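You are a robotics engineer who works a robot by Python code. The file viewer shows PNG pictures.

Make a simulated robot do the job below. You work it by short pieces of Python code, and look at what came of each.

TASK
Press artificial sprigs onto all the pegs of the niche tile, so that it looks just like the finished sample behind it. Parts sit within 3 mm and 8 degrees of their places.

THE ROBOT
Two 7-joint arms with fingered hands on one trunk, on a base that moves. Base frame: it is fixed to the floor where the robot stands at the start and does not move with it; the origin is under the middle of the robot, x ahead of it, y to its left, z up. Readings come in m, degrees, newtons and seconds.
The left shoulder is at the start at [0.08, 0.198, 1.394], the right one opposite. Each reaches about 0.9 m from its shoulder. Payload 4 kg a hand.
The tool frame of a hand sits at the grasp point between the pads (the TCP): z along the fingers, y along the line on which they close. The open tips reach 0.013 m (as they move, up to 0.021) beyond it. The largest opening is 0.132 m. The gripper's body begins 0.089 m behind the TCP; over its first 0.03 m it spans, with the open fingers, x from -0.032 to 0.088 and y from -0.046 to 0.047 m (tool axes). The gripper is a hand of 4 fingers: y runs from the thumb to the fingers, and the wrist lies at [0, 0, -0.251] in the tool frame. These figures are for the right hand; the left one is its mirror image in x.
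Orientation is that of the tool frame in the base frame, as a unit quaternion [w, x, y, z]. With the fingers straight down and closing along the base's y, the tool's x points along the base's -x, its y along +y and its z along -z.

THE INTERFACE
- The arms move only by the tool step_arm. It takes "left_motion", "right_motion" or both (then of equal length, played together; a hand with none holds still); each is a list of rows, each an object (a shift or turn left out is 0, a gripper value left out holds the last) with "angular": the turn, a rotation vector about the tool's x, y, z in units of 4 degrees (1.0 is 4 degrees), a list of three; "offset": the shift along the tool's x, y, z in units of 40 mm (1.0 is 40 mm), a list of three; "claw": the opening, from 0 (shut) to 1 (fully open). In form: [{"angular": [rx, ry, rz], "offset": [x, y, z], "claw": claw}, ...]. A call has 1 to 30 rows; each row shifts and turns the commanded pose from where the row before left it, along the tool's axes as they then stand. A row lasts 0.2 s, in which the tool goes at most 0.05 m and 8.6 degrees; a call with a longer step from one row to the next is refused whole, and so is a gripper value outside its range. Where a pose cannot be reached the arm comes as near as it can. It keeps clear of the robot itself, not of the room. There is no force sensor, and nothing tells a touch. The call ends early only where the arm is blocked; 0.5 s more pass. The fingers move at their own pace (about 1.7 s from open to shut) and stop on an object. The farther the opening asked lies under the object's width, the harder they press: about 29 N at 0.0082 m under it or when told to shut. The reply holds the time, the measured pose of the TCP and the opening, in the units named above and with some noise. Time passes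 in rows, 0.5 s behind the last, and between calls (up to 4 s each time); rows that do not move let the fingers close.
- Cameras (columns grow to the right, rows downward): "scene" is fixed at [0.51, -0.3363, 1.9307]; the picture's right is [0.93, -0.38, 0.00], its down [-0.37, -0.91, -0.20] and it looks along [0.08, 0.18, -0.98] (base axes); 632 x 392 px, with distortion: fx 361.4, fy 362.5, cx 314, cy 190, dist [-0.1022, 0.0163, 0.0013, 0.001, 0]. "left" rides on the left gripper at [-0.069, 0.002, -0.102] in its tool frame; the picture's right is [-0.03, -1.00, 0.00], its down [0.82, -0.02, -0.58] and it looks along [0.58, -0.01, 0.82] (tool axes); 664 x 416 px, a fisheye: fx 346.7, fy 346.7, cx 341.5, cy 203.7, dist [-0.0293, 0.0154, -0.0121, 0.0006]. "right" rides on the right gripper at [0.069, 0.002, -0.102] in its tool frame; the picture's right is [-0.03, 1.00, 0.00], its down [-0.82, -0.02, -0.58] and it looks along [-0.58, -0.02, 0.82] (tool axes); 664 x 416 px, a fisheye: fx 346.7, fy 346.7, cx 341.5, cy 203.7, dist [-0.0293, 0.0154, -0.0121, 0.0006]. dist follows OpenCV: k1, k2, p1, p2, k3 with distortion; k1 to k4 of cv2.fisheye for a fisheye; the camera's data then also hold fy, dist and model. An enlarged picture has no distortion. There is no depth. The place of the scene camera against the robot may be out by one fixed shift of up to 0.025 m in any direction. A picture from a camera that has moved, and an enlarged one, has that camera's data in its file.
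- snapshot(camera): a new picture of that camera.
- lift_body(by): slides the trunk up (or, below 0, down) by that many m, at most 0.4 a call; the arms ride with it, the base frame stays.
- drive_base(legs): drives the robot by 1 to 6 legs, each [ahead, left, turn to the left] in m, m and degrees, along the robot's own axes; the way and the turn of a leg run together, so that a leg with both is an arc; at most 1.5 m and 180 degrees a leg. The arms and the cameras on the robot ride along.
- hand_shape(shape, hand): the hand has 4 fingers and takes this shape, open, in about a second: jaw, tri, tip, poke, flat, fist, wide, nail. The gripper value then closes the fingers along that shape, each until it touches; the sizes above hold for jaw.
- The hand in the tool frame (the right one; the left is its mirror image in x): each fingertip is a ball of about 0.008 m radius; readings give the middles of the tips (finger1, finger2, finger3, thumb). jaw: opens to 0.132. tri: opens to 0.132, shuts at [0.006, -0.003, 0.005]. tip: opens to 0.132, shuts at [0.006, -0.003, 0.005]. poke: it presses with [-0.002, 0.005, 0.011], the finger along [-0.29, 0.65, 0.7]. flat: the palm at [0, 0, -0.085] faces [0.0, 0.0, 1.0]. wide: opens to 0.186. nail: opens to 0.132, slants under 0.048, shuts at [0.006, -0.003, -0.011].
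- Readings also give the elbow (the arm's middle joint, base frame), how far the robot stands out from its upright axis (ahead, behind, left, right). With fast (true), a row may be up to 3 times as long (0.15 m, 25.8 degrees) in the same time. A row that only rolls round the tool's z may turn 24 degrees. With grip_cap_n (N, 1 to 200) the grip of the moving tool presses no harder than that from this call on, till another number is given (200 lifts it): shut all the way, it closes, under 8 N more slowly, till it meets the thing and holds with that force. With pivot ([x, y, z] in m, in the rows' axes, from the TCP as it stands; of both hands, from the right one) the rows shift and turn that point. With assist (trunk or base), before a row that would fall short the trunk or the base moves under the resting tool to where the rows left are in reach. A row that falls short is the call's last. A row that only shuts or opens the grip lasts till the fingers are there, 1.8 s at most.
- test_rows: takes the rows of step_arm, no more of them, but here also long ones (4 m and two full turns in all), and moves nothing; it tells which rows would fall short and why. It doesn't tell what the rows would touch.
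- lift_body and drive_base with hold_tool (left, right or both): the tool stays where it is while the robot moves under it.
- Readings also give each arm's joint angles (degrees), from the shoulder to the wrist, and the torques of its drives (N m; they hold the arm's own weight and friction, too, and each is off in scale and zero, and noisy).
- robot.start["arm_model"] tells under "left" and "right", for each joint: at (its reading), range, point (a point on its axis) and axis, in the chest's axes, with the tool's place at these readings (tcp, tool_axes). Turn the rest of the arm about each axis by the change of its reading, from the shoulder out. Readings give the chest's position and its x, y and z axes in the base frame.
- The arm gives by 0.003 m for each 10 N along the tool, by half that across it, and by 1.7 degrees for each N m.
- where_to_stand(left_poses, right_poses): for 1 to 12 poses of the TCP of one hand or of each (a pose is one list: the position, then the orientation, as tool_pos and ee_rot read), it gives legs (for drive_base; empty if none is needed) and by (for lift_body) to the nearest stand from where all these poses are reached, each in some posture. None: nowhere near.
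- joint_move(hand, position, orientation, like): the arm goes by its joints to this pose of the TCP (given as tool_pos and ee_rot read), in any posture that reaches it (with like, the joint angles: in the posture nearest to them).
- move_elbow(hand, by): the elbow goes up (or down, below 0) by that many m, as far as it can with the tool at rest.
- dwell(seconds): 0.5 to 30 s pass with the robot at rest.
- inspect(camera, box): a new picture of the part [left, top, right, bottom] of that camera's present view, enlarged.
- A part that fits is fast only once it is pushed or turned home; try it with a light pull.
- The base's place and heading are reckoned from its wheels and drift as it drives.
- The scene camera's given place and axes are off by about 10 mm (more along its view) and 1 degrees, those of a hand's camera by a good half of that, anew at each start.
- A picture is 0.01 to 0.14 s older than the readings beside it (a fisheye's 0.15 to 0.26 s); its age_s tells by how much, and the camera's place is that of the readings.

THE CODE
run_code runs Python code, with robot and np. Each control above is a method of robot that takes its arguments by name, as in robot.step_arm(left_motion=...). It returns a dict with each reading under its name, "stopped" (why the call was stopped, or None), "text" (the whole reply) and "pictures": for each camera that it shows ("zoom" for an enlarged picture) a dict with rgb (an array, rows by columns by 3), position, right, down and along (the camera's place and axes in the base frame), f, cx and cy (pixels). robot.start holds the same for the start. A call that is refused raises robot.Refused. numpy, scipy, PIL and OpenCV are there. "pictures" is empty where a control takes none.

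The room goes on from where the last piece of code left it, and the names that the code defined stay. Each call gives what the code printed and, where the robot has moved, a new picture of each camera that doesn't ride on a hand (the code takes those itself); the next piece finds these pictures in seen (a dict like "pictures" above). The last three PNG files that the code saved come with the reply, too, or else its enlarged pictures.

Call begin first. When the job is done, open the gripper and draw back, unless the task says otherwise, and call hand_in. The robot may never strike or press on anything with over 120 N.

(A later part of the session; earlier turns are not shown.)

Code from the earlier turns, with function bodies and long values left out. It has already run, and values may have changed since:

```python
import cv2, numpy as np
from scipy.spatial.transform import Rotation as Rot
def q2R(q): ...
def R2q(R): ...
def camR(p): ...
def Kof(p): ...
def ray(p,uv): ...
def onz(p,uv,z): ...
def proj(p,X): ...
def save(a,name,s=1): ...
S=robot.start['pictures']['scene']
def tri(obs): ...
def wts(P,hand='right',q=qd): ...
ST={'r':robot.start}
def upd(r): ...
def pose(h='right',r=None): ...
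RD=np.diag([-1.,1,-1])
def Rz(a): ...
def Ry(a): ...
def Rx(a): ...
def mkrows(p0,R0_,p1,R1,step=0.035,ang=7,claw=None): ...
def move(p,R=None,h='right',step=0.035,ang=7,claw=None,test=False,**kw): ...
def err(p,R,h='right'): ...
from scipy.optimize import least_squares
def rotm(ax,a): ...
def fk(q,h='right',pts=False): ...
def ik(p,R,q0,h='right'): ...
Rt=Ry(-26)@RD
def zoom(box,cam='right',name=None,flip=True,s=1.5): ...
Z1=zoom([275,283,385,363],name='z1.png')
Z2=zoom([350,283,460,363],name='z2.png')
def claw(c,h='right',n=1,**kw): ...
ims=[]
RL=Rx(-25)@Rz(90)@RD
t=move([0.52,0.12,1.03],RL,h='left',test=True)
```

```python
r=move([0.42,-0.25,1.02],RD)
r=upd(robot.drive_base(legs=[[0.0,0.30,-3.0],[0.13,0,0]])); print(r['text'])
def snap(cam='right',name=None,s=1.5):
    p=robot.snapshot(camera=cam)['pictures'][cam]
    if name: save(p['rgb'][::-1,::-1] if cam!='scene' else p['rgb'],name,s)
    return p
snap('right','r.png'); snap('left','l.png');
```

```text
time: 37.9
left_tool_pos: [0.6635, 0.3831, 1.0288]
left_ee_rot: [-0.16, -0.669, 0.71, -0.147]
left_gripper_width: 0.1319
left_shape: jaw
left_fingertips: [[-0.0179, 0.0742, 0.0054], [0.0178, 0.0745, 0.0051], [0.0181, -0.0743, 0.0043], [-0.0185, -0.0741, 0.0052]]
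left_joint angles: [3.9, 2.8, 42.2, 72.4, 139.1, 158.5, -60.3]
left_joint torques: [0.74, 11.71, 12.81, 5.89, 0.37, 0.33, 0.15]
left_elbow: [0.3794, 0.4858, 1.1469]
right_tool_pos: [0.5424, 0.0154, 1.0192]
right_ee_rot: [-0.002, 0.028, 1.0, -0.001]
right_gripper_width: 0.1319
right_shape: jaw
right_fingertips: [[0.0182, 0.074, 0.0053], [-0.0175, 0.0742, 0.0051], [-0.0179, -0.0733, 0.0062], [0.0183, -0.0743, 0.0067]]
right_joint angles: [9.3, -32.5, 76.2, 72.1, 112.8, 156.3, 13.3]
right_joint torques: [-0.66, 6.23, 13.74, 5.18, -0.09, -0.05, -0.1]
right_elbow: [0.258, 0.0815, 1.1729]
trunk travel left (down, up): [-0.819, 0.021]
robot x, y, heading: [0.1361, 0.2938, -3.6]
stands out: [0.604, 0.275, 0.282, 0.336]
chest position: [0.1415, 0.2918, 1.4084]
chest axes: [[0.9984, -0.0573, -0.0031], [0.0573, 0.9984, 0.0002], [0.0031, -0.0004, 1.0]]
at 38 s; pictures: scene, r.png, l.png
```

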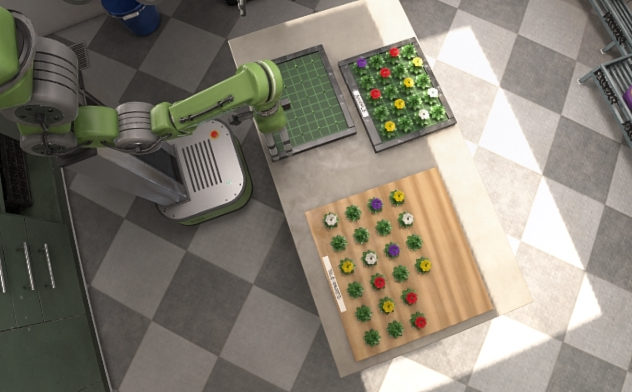

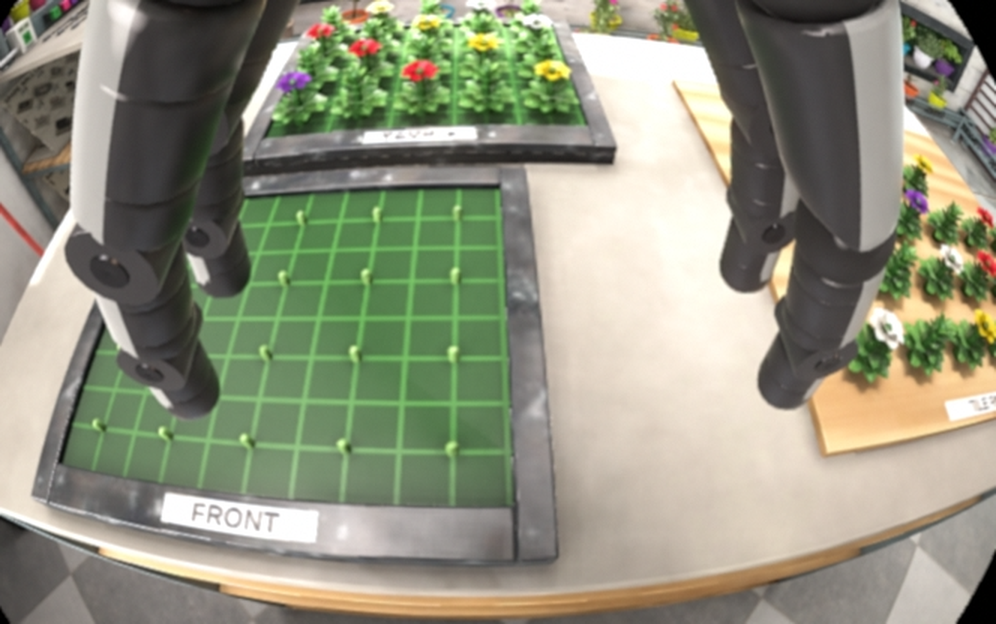

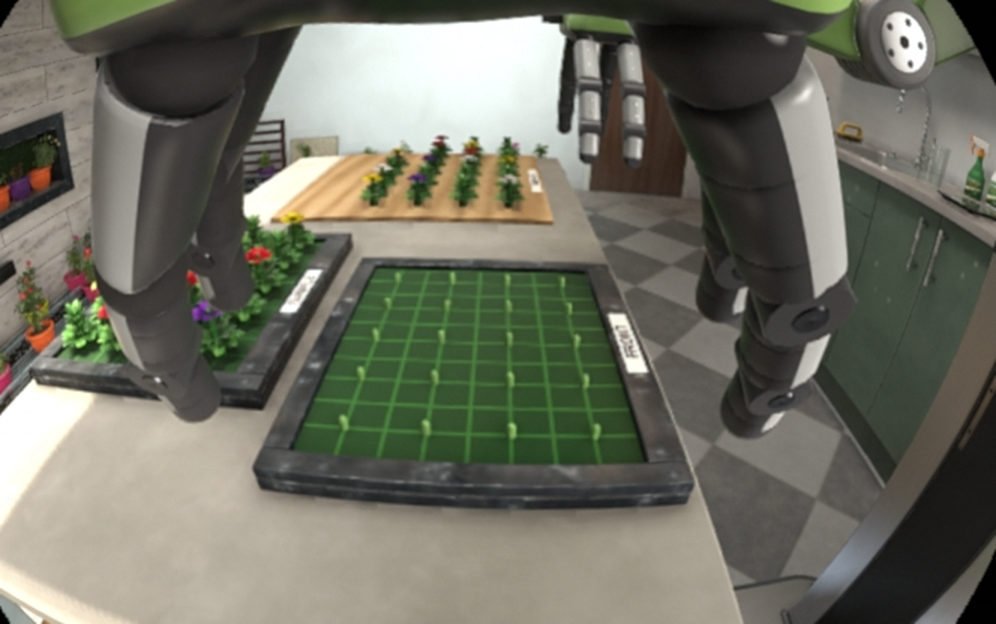

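```python
def fl(u,v,s=1.5): return [663-(u+0.5)/s+0.5,415-(v+0.5)/s+0.5]   # flipped, scaled view -> raw pixel
def zc(c,w,cam='right',name=None,s=1.5):
    return zoom([c[0]-w/2,c[1]-w/2,c[0]+w/2,c[1]+w/2],cam,name,s=s)
ZL=zc(fl(470,410),100,'left','z1.png')
ZR=zc(fl(400,400),110,'right','z2.png')
print({k:v for k,v in ZL.items() if k!='rgb'})
```

```text
{'position': array([0.6684, 0.4892, 1.0902]), 'right': array([ 0.9991, -0.0393, -0.0172]), 'down': array([-0.0046, -0.4944,  0.8692]), 'along': array([-0.0427, -0.8683, -0.4942]), 'f': 2176.0, 'cx': 281.8, 'cy': 743.6, 'age_s': 0.251}
at 38 s; pictures: z1.png, z2.png
```

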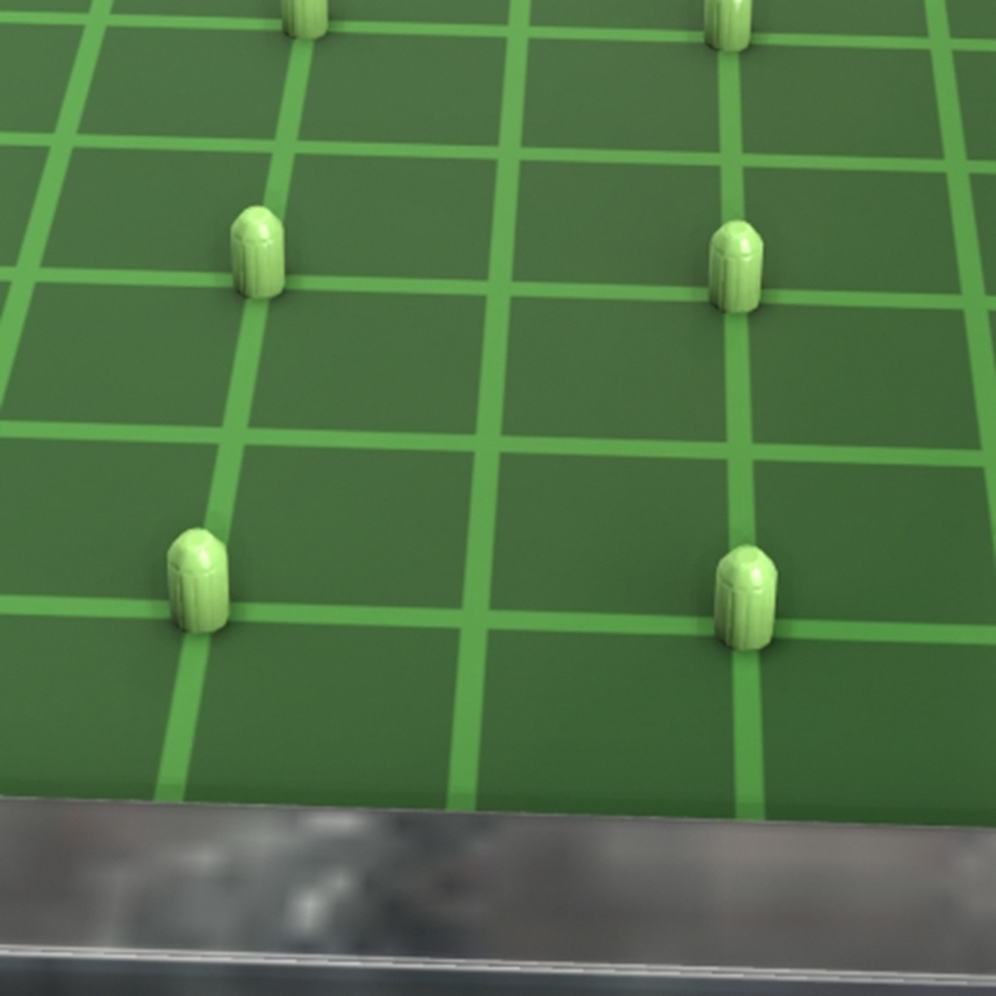

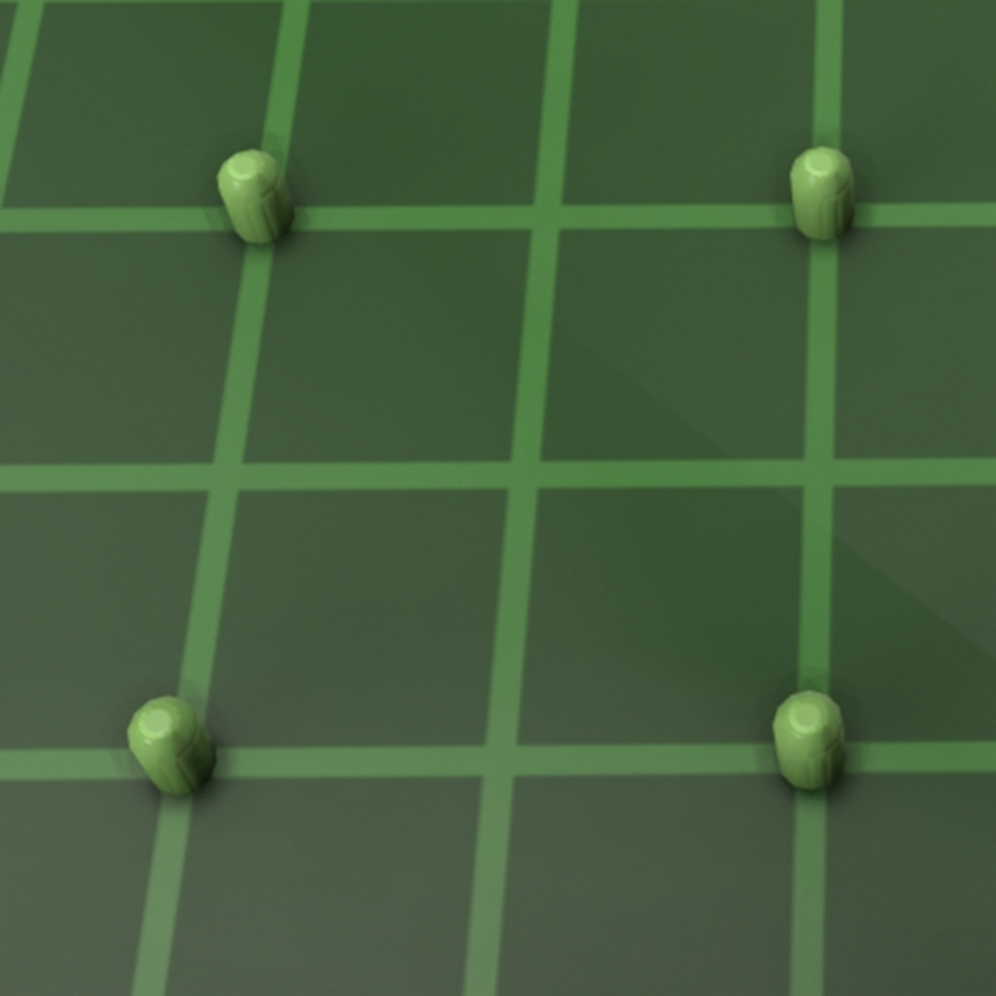

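```python
def snap(cam='right',name=None,s=1.5):
    p=dict(robot.snapshot(camera=cam)['pictures'][cam])
    if cam!='scene': p['tp'],p['tR']=pose(cam); p['cam']=cam
    if name: save(p['rgb'][::-1,::-1] if cam!='scene' else p['rgb'],name,s)
    return p
PR=snap('right'); PL=snap('left')
# peg feet, (row,col): row 0 near, col 0 = right (-y)
obs={(0,0):((451,450),(562,285)),(0,1):((344,448),(570,312)),(0,2):((247,443),(577,344)),(1,0):((453,356),(507,284)),(3,0):((458,217),(398,281)),(3,2):((302,221),(376,338))}
for k,(u,v) in obs.items(): print(k,tri([(PR,fl(*u)),(PL,fl(*v))]))
for cam,p in (('right',PR),('left',PL)):
    print(cam,p['tR'].T@(p['position']-p['tp']),'\n',p['tR'].T@camR(p))
```

```text
(0, 0) (array([0.5685, 0.0303, 0.8663]), [0.0014735667563903765, 0.001473566756390481])
(0, 1) (array([0.5716, 0.0872, 0.8672]), [0.0018637671506979783, 0.0018637671506980737])
(0, 2) (array([0.5757, 0.1438, 0.8688]), [0.0009025650556126624, 0.0009025650556127178])
(1, 0) (array([0.6241, 0.0265, 0.8663]), [0.0025836834613630513, 0.00258368346136315])
(3, 0) (array([0.7336, 0.018 , 0.8675]), [0.003782283301621867, 0.0037822833016217332])
(3, 2) (array([0.7402, 0.1306, 0.8701]), [0.0038528737947183624, 0.003852873794718073])
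right [ 0.0692  0.0015 -0.1017] 
 [[-0.0244 -0.8152 -0.5786]
 [ 0.9997 -0.0213 -0.012 ]
 [-0.0025 -0.5787  0.8155]]
left [-0.0701  0.0019 -0.1007] 
 [[-0.0243  0.816   0.5774]
 [-0.9997 -0.0207 -0.0126]
 [ 0.0017 -0.5776  0.8163]]
at 38 s; pictures: none, as the robot has not moved
```

```python
from scipy.ndimage import map_coordinates, gaussian_filter
TILE=dict(o=np.array([0.5685,0.0303,0.867]),yaw=-3.8,pitch=0.056)
CAL={'right':np.zeros(6),'left':np.zeros(6)}
def cor(p,c=None):
    c=CAL[p['cam']] if c is None else c
    R=camR(p); q=dict(p); q['position']=np.array(p['position'])+R@c[:3]; R2=R@Rot.from_rotvec(c[3:]).as_matrix()
    q['right'],q['down'],q['along']=R2.T; return q
def t2w(X,T=None):
    T=T or TILE; X=np.array(X,float).reshape(-1,3); return T['o']+X@Rz(T['yaw']).T
def fproj(p,X):
    c=(np.asarray(X,float).reshape(-1,3)-p['position'])@camR(p)
    if 'dist' in p and p.get('model')=='fisheye':
        r=np.hypot(c[:,0],c[:,1])+1e-12; th=np.arctan2(r,c[:,2]); k=p['dist']; t2=th*th
        td=th*(1+t2*(k[0]+t2*(k[1]+t2*(k[2]+t2*k[3])))); n=c[:,:2]*(td/r)[:,None]
    elif 'dist' in p: return proj(p,X)
    else: n=c[:,:2]/c[:,2:]
    return n*[p['f'],p.get('fy',p['f'])]+[p['cx'],p['cy']]
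def samp(p,X):
    uv=fproj(p,X); im=p['rgb'].astype(np.float32)
    out=np.stack([map_coordinates(im[...,k],[uv[:,1],uv[:,0]],order=1,cval=0) for k in range(3)],-1)
    return out
def rect(p,x0,x1,y0,y1,z=0,res=0.0005,T=None):
    xs=np.arange(x1,x0,-res); ys=np.arange(y1,y0,-res)
    XX,YY=np.meshgrid(xs,ys,indexing='ij')
    return samp(p,t2w(np.c_[XX.ravel(),YY.ravel(),np.full(XX.size,z)],T)).reshape(len(xs),len(ys),3)
def crossings(p,T=None,srch=0.008,minq=0.8):
    T=T or TILE; h=T['pitch']/2; res=0.0004; out=[]
    n=int(round(0.008/res)); m=int(round(srch/res)); g=np.arange(-n-m,n+m+1)*res
    a=np.arange(-n,n+1)*res; l=1/(1+np.exp((np.abs(a)-0.0014)/0.0004)); tp=np.maximum(l[:,None],l[None,:]).astype(np.float32)
    XX,YY=np.meshgrid(g,g,indexing='ij')
    for i in range(0,7):
        for j in range(0,9):
            if i%2==0 and j%2==0: continue
            c=np.array([i*h,j*h,0]); uv=fproj(p,t2w(c,T))[0]; H,W=p['rgb'].shape[:2]
            if not(10<uv[0]<W-10 and 10<uv[1]<H-10): continue
            im=samp(p,t2w(np.c_[XX.ravel()+c[0],YY.ravel()+c[1],np.zeros(XX.size)],T)).reshape(len(g),len(g),3)
            s=cv2.matchTemplate(im[...,1].astype(np.float32),tp,cv2.TM_CCOEFF_NORMED)
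            a_,b_=np.unravel_index(np.argmax(s),s.shape)
            if s[a_,b_]<minq or a_ in(0,2*m) or b_ in(0,2*m): continue
            da=0.5*(s[a_-1,b_]-s[a_+1,b_])/(s[a_-1,b_]-2*s[a_,b_]+s[a_+1,b_]); db=0.5*(s[a_,b_-1]-s[a_,b_+1])/(s[a_,b_-1]-2*s[a_,b_]+s[a_,b_+1])
            d=np.array([(a_+da-m)*res,(b_+db-m)*res,0])
            out.append((i,j,fproj(p,t2w(c+d,T))[0],d[:2],float(s[a_,b_])))
    return out
for p in (PR,PL):
    c=crossings(cor(p)); print(len(c),np.mean([x[3] for x in c],0)*1000,np.std([x[3] for x in c],0)*1000,np.mean([x[4] for x in c]))
save(np.hstack([rect(cor(p),-0.06,0.23,-0.06,0.28) for p in (PR,PL)]),'rect.png')
```

```text
29 [ 1.7793 -0.3864] [0.9708 0.9828] 0.9485642046763979
34 [-2.9741  0.3757] [2.1051 2.0347] 0.8800896879504708
at 38 s; pictures: rect.png
```

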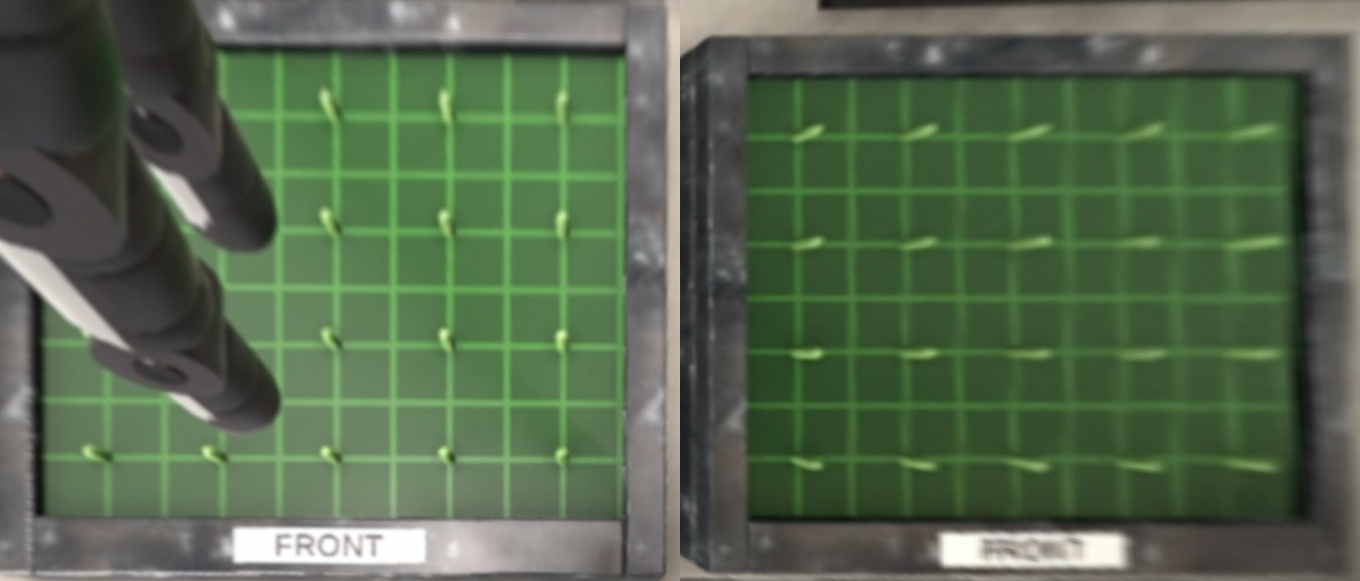

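```python
VR=[PR]
Y0=-3.8
poses=[((0.60,0.14,1.00),0,0,0),((0.62,0.14,0.94),0,0,0),((0.62,0.17,0.97),-35,0,0),((0.64,0.18,0.97),-70,0,0),((0.62,0.10,0.97),35,0,0),((0.64,0.10,0.97),70,0,0),
       ((0.60,0.14,0.96),0,-20,0),((0.62,0.14,0.98),0,0,18),((0.62,0.14,0.98),0,0,-18),((0.70,0.14,0.95),0,0,0),((0.70,0.07,1.03),0,0,0),((0.60,0.22,0.95),0,0,0),((0.58,0.04,0.95),0,0,0)]
for p,yw,ty,tx in poses:
    R=Rz(Y0+yw)@Ry(ty)@Rx(tx)@RD
    t=move(p,R,test=True)
    if not t.startswith('every'): print(p,yw,ty,tx,t.split('\n')[0]); continue
    r=move(p,R); upd(robot.dwell(seconds=0.5)); v=snap('right'); VR.append(v)
    e=err(p,R); print(p,yw,ty,tx,e[0].round(1),e[1].round(2),(v['tR'].T@(v['position']-v['tp'])*1000).round(1),len(crossings(cor(v))),r['chest position'])
```

```text
(0.6, 0.14, 1.0) 0 0 0 [0.8 2.2 0.1] [ 0.11 -0.23  0.25] [  69.5    1.5 -102.9] 43 [0.1394, 0.2924, 1.4076]
(0.62, 0.14, 0.94) 0 0 0 [ 0.  -0.4  0.4] [ 0.    0.11 -0.33] [  70.1    0.3 -101.8] 42 [0.1406, 0.2926, 1.4028]
(0.62, 0.17, 0.97) -35 0 0 [-0.9 -0.8 -1.2] [-0.11  0.04  0.26] [  68.3    0.1 -103.9] 18 [0.1392, 0.2934, 1.3984]
(0.64, 0.18, 0.97) -70 0 0 [-1.4  0.   1. ] [-0.09  0.07  0.06] [  68.5    3.8 -102. ] 20 [0.1396, 0.2934, 1.3984]
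(0.62, 0.1, 0.97) 35 0 0 [0.2 1.7 1.6] [ 0.14 -0.08 -0.1 ] [  69.5   -0.1 -101.2] 41 [0.1403, 0.2934, 1.4035]
(0.64, 0.1, 0.97) 70 0 0 [-0.8  0.  -1.9] [ 0.1   0.06 -0.12] [  69.9    0.3 -103. ] 40 [0.1404, 0.2936, 1.4035]
(0.6, 0.14, 0.96) 0 -20 0 [ 0.5 -2.2 -1.1] [-0.29 -0.05  0.14] [  68.8    1.4 -104.3] 43 [0.1384, 0.2935, 1.3982]
(0.62, 0.14, 0.98) 0 0 18 [0.7 0.4 1.4] [ 0.19 -0.09 -0.04] [  68.5    0.5 -102.8] 39 [0.1405, 0.2929, 1.3993]
(0.62, 0.14, 0.98) 0 0 -18 [ 0.9 -0.5 -1.3] [ 0.03 -0.14 -0.01] [  70.9    0.8 -104.3] 39 [0.1389, 0.2937, 1.398]
(0.7, 0.14, 0.95) 0 0 0 [-0.7  1.9  0.1] [ 0.01  0.23 -0.1 ] [  68.9    0.9 -103.4] 26 [0.139, 0.2933, 1.398]
(0.7, 0.07, 1.03) 0 0 0 [0.4 0.1 1.5] [0.12 0.11 0.36] [  68.9    1.1 -103.4] 26 [0.1394, 0.2932, 1.3992]
(0.6, 0.22, 0.95) 0 0 0 [ 0.9 -1.   0.8] [-0.01 -0.23  0.02] [  70.5   -0.2 -103.1] 30 [0.1403, 0.2941, 1.3997]
(0.58, 0.04, 0.95) 0 0 0 [-1.4  0.4  0.4] [-0.   -0.11 -0.1 ] [  68.5    0.8 -100.8] 28 [0.139, 0.2921, 1.4006]
at 66 s; pictures: scene
```

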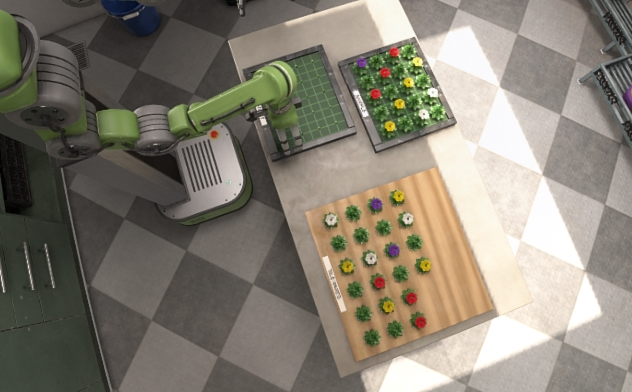

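```python
def bundle(V,C,c0,T0,fixT=False):
    def un(x): return x[:6],dict(o=x[6:9],yaw=x[9],pitch=x[10])
    def f(x):
        c,T=un(x); res=[]
        for v,cc in zip(V,C):
            if not cc: continue
            X=t2w([[a[0]*T['pitch']/2,a[1]*T['pitch']/2,0] for a in cc],T)
            res.append((fproj(cor(v,c),X)-np.array([a[2] for a in cc])).ravel())
        return np.concatenate(res)
    s=least_squares(f,np.r_[c0,T0['o'],T0['yaw'],T0['pitch']],loss='soft_l1',x_scale=np.r_[[.001]*3,[.003]*3,[.001]*3,.2,.0001])
    return (*un(s.x),np.sqrt(np.mean(s.fun**2)))
def pnp(v,cc,T=None):
    T=T or TILE; X=t2w([[a[0]*T['pitch']/2,a[1]*T['pitch']/2,0] for a in cc],T); U=np.array([a[2] for a in cc])
    s=least_squares(lambda c:(fproj(cor(v,c),X)-U).ravel(),CAL[v['cam']],loss='soft_l1',f_scale=0.3,x_scale=[.001]*3+[.003]*3)
    return s.x,np.sqrt(np.mean(s.fun**2))
for it in range(2):
    C=[crossings(cor(v)) for v in VR]
    c,T,rms=bundle(VR,C,CAL['right'],TILE); print(c[:3]*1000,np.degrees(c[3:]),T,rms,[len(x) for x in C])
    CAL['right']=c; TILE=T
for v,cc in zip(VR,C):
    x,rms=pnp(v,cc); w=cor(v,x)
    print(round(rms,3),((w['position']-cor(v)['position'])*1000).round(2),np.degrees(Rot.from_matrix(camR(w)@camR(cor(v)).T).as_rotvec()).round(2),(v['tR'].T@(w['position']-v['tp'])*1000).round(1))
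```

```text
[ 3.2007 -4.203   4.6023] [ 0.2327 -0.3681 -0.4581] {'o': array([0.5653, 0.0297, 0.8671]), 'yaw': np.float64(-3.7313400067148366), 'pitch': np.float64(0.05498203477128464)} 0.8154010501217953 [29, 43, 42, 18, 20, 41, 40, 43, 39, 39, 26, 26, 30, 28]
[ 2.8623 -3.9766  4.7943] [ 0.2533 -0.3428 -0.4455] {'o': array([0.5656, 0.0295, 0.8671]), 'yaw': np.float64(-3.7007212645521594), 'pitch': np.float64(0.05496797173017924)} 0.8272280078285066 [29, 43, 42, 40, 42, 41, 40, 43, 39, 39, 25, 26, 34, 28]
0.087 [ 1.48 -0.39  0.33] [0.02 0.09 0.07] [ 68.1   4.1 -95.9]
0.118 [-0.84 -0.89 -0.33] [0.09 0.01 0.05] [ 70.7   3.4 -96.3]
0.161 [-0.46  0.1   1.27] [ 0.05 -0.18  0.04] [ 71.    3.2 -96.8]
0.121 [-0.3   0.34 -1.02] [ 0.02 -0.1  -0.02] [ 69.1   3.  -96.7]
0.12 [-1.67 -0.31  0.85] [ 0.07 -0.11  0.02] [ 69.1   5.  -96.6]
0.153 [-0.48 -0.68 -0.02] [ 0.08 -0.04  0.11] [ 70.6   2.5 -95. ]
0.153 [-0.02 -1.32 -0.45] [0.18 0.03 0.07] [ 71.6   2.6 -96.3]
0.14 [ 0.35 -0.13 -1.19] [ 0.09 -0.1  -0.04] [ 69.3   4.2 -96.9]
0.124 [-0.64 -0.11  0.26] [ 0.14 -0.07  0.1 ] [ 69.5   3.3 -96.8]
0.124 [ 0.6  -0.2  -0.94] [ 0.07 -0.06  0.12] [ 70.7   3.8 -97.2]
0.141 [ 0.93 -0.57 -0.27] [-0.04  0.24 -0.04] [ 68.4   3.3 -97. ]
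0.109 [ 0.84 -0.8  -0.43] [ 0.08  0.06 -0.03] [ 68.4   3.2 -96.7]
0.133 [ 0.86 -0.62 -0.07] [ 0.09 -0.04  0.09] [ 70.    2.1 -96.8]
0.128 [-0.69 -0.39  0.7 ] [ 0.08 -0.09  0.03] [ 69.6   3.3 -95.3]
at 66 s; pictures: none, as the robot has not moved
```

```python
TILE['pitch']=0.055
r=move([0.52,0.0,1.02],Rz(Y0)@RD)
def rectw(p,c,half,z,res=0.0002,yaw=-3.7):
    return rect(p,-half,half,-half,half,0,res,dict(o=np.array([c[0],c[1],z]),yaw=yaw))
def zat(cam,X,w,p=None):
    p=p or snap(cam); q=cor(p) if cam!='scene' else p
    uv=fproj(q,X)[0]; H,W=p['rgb'].shape[:2]
    u0=int(np.clip(round(uv[0]-w/2),0,W-w)); v0=int(np.clip(round(uv[1]-w/2),0,H-w))
    z=dict(robot.inspect(camera=cam,box=[u0,v0,u0+w,v0+w])['pictures']['zoom']); z['cam']=cam
    return z
Sn=snap('scene')
cs=onz(Sn,[[393,105]],0.885)[0]; cb=onz(Sn,[[365,228]],0.88)[0]
z1=zat('scene',cs,66,Sn); z2=zat('scene',cb,66,Sn)
save(np.hstack([rectw(z1,cs,0.09,0.885,0.00025),rectw(z2,cb,0.09,0.88,0.00025)]),'cmp.png')
PRs=snap('right','r.png')
z=zat('right',[0.87,0.0,0.885],120,PRs); save(z['rgb'][::-1,::-1],'z1.png',1.5)
```

```text
at 67 s; pictures: scene, cmp.png, r.png, z1.png
```

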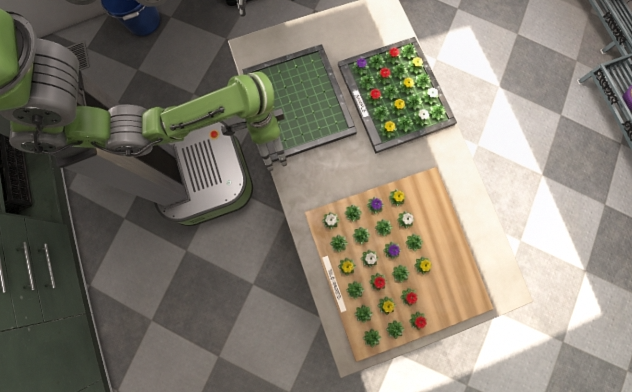

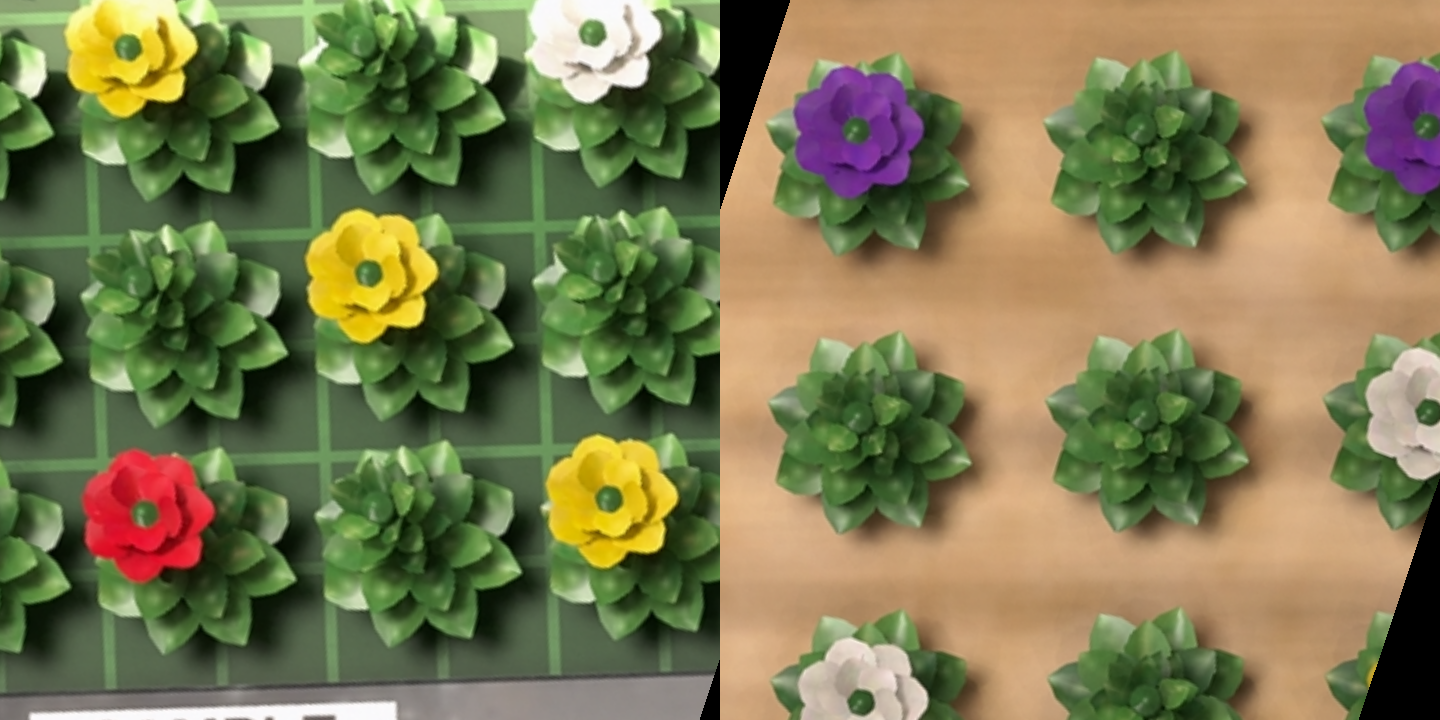

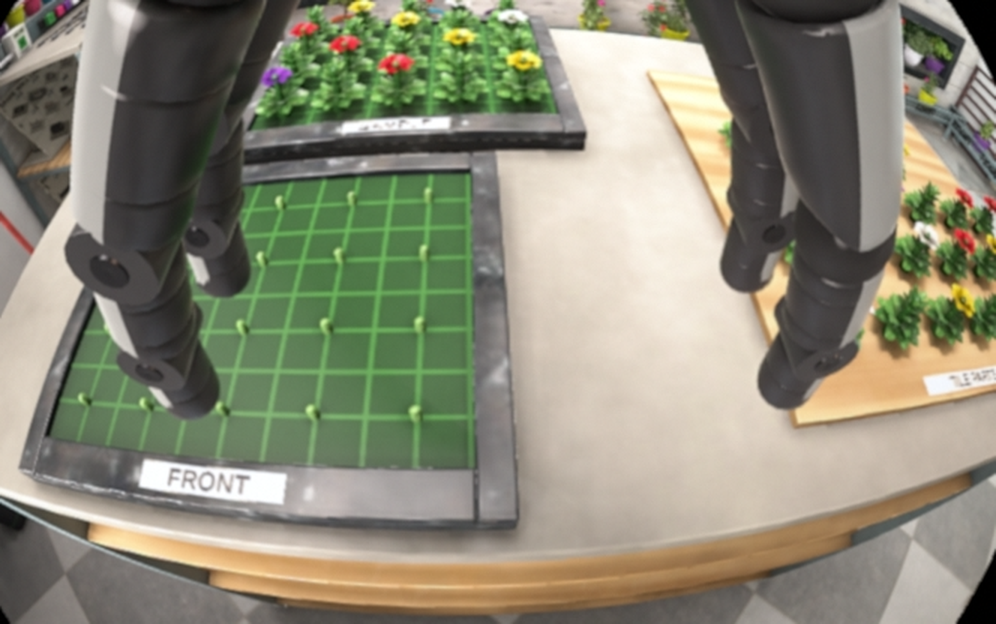

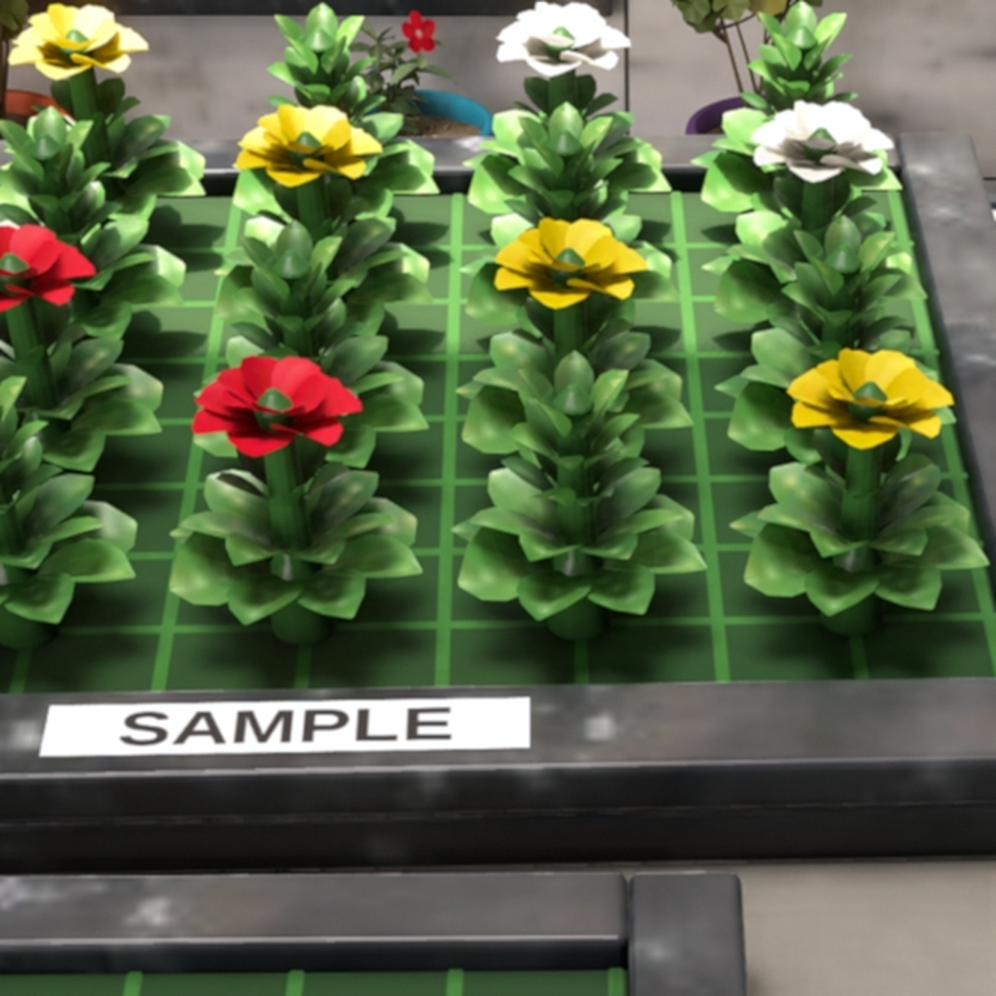

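```python
def vplane(p,c,az,w=0.07,z0=-0.005,z1=0.06,res=0.0001):
    # picture on the vertical plane through c, seen along azimuth az (deg)
    e=Rz(az)@np.array([0,-1.,0]); us=np.arange(-w/2,w/2,res); zs=np.arange(z1,z0,-res)
    ZZ,UU=np.meshgrid(zs,us,indexing='ij')
    X=np.array(c)+UU.reshape(-1,1)*e+ZZ.reshape(-1,1)*np.array([0,0,1.])
    return samp(p,X).reshape(len(zs),len(us),3)
def ticks(im,z1,res,w,dz=0.005):
    im=np.ascontiguousarray(im.astype(np.uint8))
    for k in range(-4,40):
        y=int(round((z1-k*dz)/res))
        if 0<=y<im.shape[0]: cv2.line(im,(0,y),(14,y),(255,0,0),1); cv2.putText(im,str(int(k*dz*1000)),(16,y+4),0,0.4,(255,0,0),1)
    for k in range(-8,9):
        x=int(round((w/2+k*dz)/res)); cv2.line(im,(x,im.shape[0]-(20 if k==0 else 10)),(x,im.shape[0]),(255,0,0),1)
    return im
ims=[]
for Z,uv in ((Z1,(514,790)),(Z2,(550,798))):
    Z=dict(Z); Z['cam']='right'; Z=cor(Z); u=[663-(uv[0]+.5)/1.5+.5,663-(uv[1]+.5)/1.5+.5]
    c=onz(Z,[u],0.858)[0]; print(c); d=c-Z['position']
    ims.append(ticks(vplane(Z,c,np.degrees(np.arctan2(d[1],d[0]))),0.06,0.0001,0.07))
save(np.hstack(ims),'prof.png')
VL=[PL]
for p,yw,tx in [((0.66,0.36,0.98),0,-25),((0.66,0.28,0.98),0,-10),((0.60,0.28,0.99),30,-20),((0.70,0.30,0.99),-30,-20),((0.65,0.25,1.0),0,0),((0.62,0.38,0.975),0,-25)]:
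    R=Rz(Y0+yw)@Rx(tx)@Rz(90)@RD
    t=move(p,R,h='left',test=True)
    if not t.startswith('every'): print(p,t.split('\n')[0]); continue
    r=move(p,R,h='left'); upd(robot.dwell(seconds=0.5)); VL.append(snap('left'))
def bundle_c(V,C,c0):
    def f(c): return np.concatenate([(fproj(cor(v,c),t2w([[a[0]*.0275,a[1]*.0275,0] for a in cc]))-np.array([a[2] for a in cc])).ravel() for v,cc in zip(V,C) if cc])
    s=least_squares(f,c0,loss='soft_l1',x_scale=[.001]*3+[.003]*3); return s.x,np.sqrt(np.mean(s.fun**2))
for it in range(2):
    CL=[crossings(cor(v)) for v in VL]; c,rms=bundle_c(VL,CL,CAL['left']); CAL['left']=c; print(c[:3]*1000,np.degrees(c[3:]),rms,[len(x) for x in CL])
for v,cc in zip(VL,CL):
    x,rms=pnp(v,cc); w=cor(v,x)
    print(round(rms,3),((w['position']-cor(v)['position'])*1000).round(2),np.degrees(Rot.from_matrix(camR(w)@camR(cor(v)).T).as_rotvec()).round(2),(v['tR'].T@(w['position']-v['tp'])*1000).round(1))
save(VL[-1]['rgb'][::-1,::-1],'l.png',1.5)
```

```text
[ 0.6052 -0.3155  0.858 ]
[ 0.6098 -0.2454  0.858 ]
[-3.4117  5.3395 -5.3991] [ 0.3899  0.19   -0.0809] 0.8695343992089064 [34, 30, 30, 33, 40, 43, 25]
[-3.1354  5.2253 -5.8219] [ 0.3507  0.1343 -0.1116] 0.8608014232543358 [34, 29, 43, 43, 43, 43, 24]
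0.151 [ 0.5   0.46 -0.55] [-0.08 -0.02 -0.05] [ -69.8    4.5 -108.1]
0.144 [-0.27 -0.02 -0.28] [ 0.02 -0.15 -0.01] [ -69.5    5.7 -108.1]
0.123 [-0.27  0.01  1.03] [ 0.02 -0.07 -0.02] [ -70.4    6.8 -108.4]
0.079 [ 0.06 -0.33  0.23] [ 0.01 -0.05 -0.08] [ -69.9    5.9 -109.4]
0.082 [-0.36  1.5   1.14] [-0.03  0.06 -0.18] [ -68.4    5.7 -109.5]
0.101 [0.42 1.84 0.38] [ 0.01 -0.09 -0.03] [ -69.5    5.6 -108.7]
0.154 [ 0.08  1.   -0.61] [-0.05 -0.08  0.09] [ -68.     5.9 -108.7]
at 79 s; pictures: scene, prof.png, l.png
```

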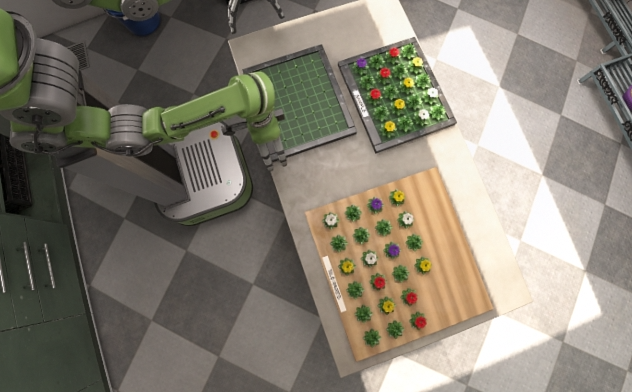

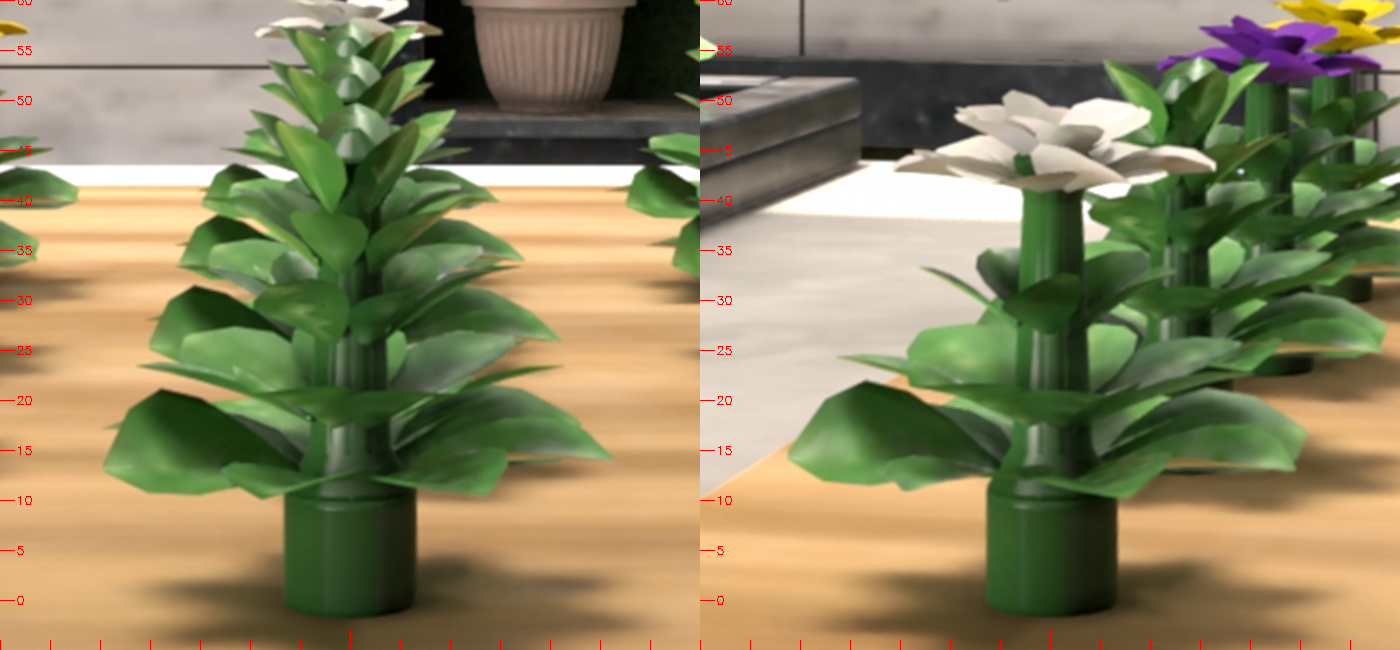

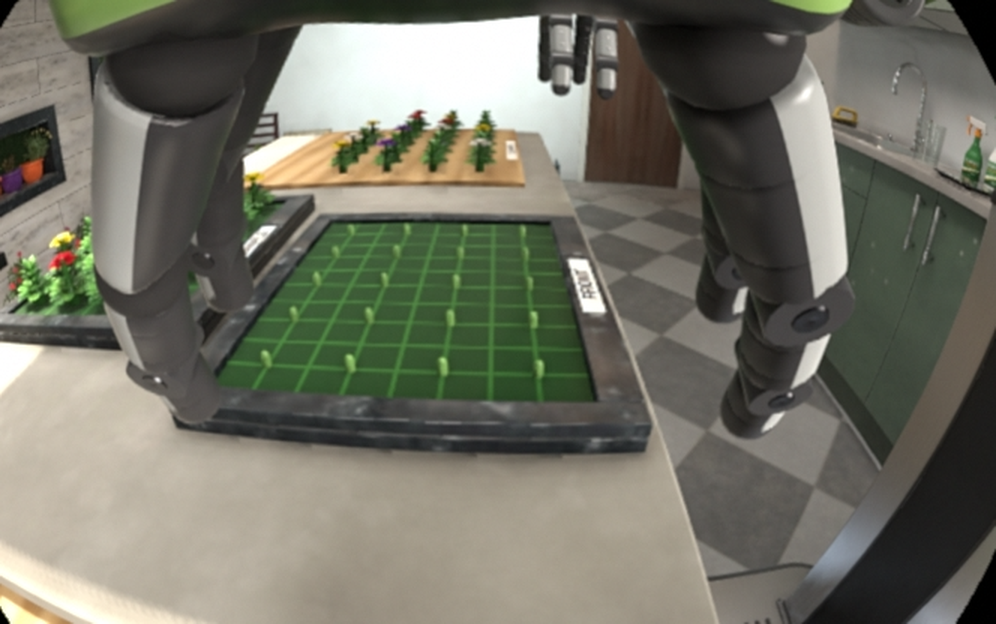

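```python
def tipsw(h='right'):
    p,R=pose(h); return p+np.array(ST['r'][h+'_fingertips'])@R.T
def mark(z,X,col=(255,0,0),rad=None):
    im=np.ascontiguousarray(z['rgb'].copy()) if isinstance(z,dict) else z
    q=cor(z)
    for x in np.atleast_2d(X):
        u=fproj(q,x)[0]; cv2.drawMarker(im,(int(round(u[0])),int(round(u[1]))),col,cv2.MARKER_CROSS,12,1)
        if rad: cv2.circle(im,(int(round(u[0])),int(round(u[1]))),int(round(rad*q['f']/((x-q['position'])@q['along']))),col,1)
    return im
r=move([0.62,0.14,0.93],Rz(Y0)@RD); r=claw(0.25); r=claw(0.06); r=upd(robot.dwell(seconds=1)); print(r['right_gripper_width'],r['right_fingertips'])
z1=zat('left',pose()[0]+[0,0,0.01],110); i1=mark(z1,tipsw(),rad=0.008)[::-1,::-1]
z3=zat('right',pose()[0],230); i3=mark(z3,tipsw(),rad=0.008)[::-1,::-1]
r=move([0.62,0.14,0.93],Rz(Y0+90)@RD); r=upd(robot.dwell(seconds=1))
z2=zat('left',pose()[0]+[0,0,0.01],150); i2=mark(z2,tipsw(),rad=0.008)[::-1,::-1]
save(np.hstack([i1,i2]),'f.png'); save(i3,'f3.png',1.4)
c=tipsw()[[1,2]].mean(0); 
save(ticks(vplane(cor(z2),c,-90+Y0,w=0.14,z0=-0.02,z1=0.07,res=0.00015),0.07,0.00015,0.14),'f2.png')
```

```text
0.0073 [[0.0179, 0.0119, 0.0051], [-0.0179, 0.0126, 0.0046], [-0.0179, -0.0121, 0.0043], [0.0179, -0.0117, 0.0047]]
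at 90 s; pictures: scene, f.png, f3.png, f2.png
```

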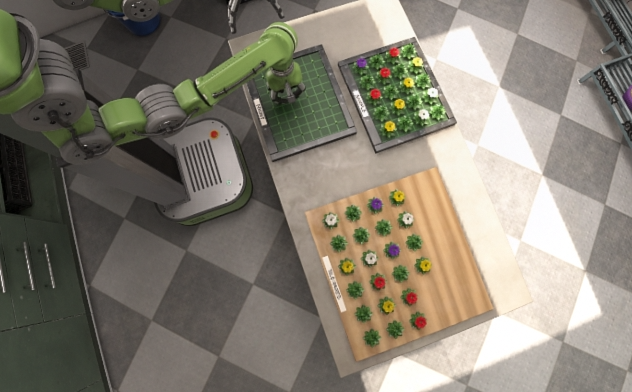

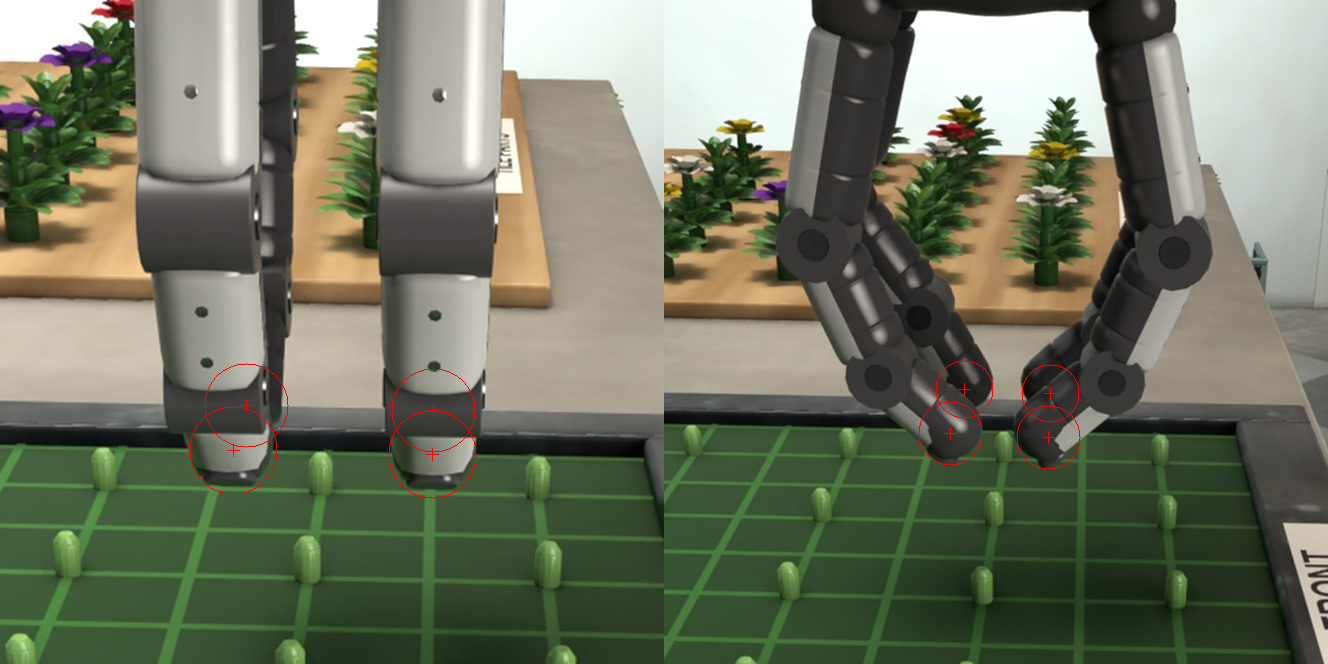

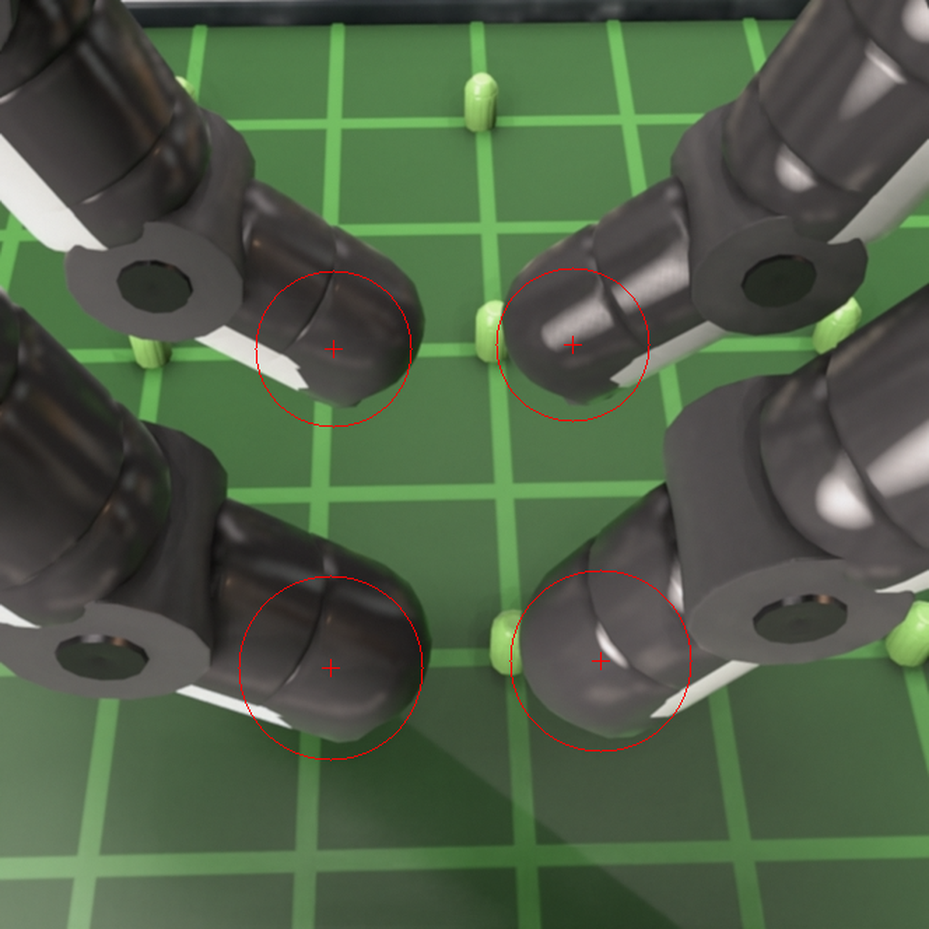

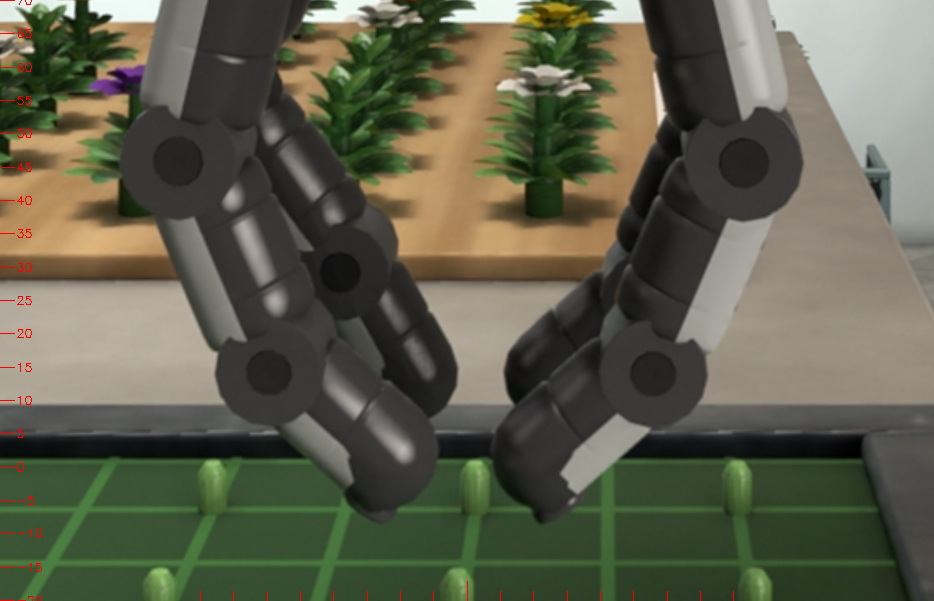

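```python
R15=Ry(-15)@RD
for ch in (1.40,1.36,1.32):
    for z in (0.89,1.0):
        out=[]
        for rr in (0.32,0.36,0.45,0.55,0.62,0.66,0.68):
            q,e=ik(np.array([0.0776+rr,-0.196,z-ch]),R15,np.array([0,-20,60,70,130,130,20.]))
            out.append((rr,round(float(e),1),int(q[4]),int(q[5])))
        print(ch,z,out)
```

```text
1.4 0.89 [(0.32, 0.0, 147, 104), (0.36, 0.0, 146, 105), (0.45, 0.0, 147, 103), (0.55, 0.0, 151, 95), (0.62, 0.0, 155, 84), (0.66, 3.7, 161, 66), (0.68, 16.2, 161, 63)]
1.4 1.0 [(0.32, 0.0, 131, 132), (0.36, 0.0, 131, 131), (0.45, 0.0, 134, 127), (0.55, 0.0, 140, 118), (0.62, 0.0, 145, 107), (0.66, 0.0, 149, 98), (0.68, 0.0, 152, 91)]
1.36 0.89 [(0.32, 0.0, 142, 114), (0.36, 0.0, 142, 114), (0.45, 0.0, 143, 112), (0.55, 0.0, 147, 104), (0.62, 0.0, 152, 93), (0.66, 0.0, 156, 81), (0.68, 5.8, 160, 70)]
1.36 1.0 [(0.32, 0.0, 124, 141), (0.36, 0.0, 125, 140), (0.45, 0.0, 128, 136), (0.55, 0.0, 135, 126), (0.62, 0.0, 141, 114), (0.66, 0.0, 146, 105), (0.68, 0.0, 149, 99)]
1.32 0.89 [(0.32, 0.0, 136, 124), (0.36, 0.0, 136, 124), (0.45, 0.0, 138, 120), (0.55, 0.0, 143, 112), (0.62, 0.0, 148, 101), (0.66, 0.0, 152, 91), (0.68, 0.0, 156, 82)]
1.32 1.0 [(0.32, 0.0, 118, 149), (0.36, 0.0, 119, 148), (0.45, 0.0, 122, 144), (0.55, 0.0, 130, 133), (0.62, 0.0, 137, 121), (0.66, 0.0, 143, 112), (0.68, 0.0, 146, 106)]
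at 90 s; pictures: none, as the robot has not moved
```

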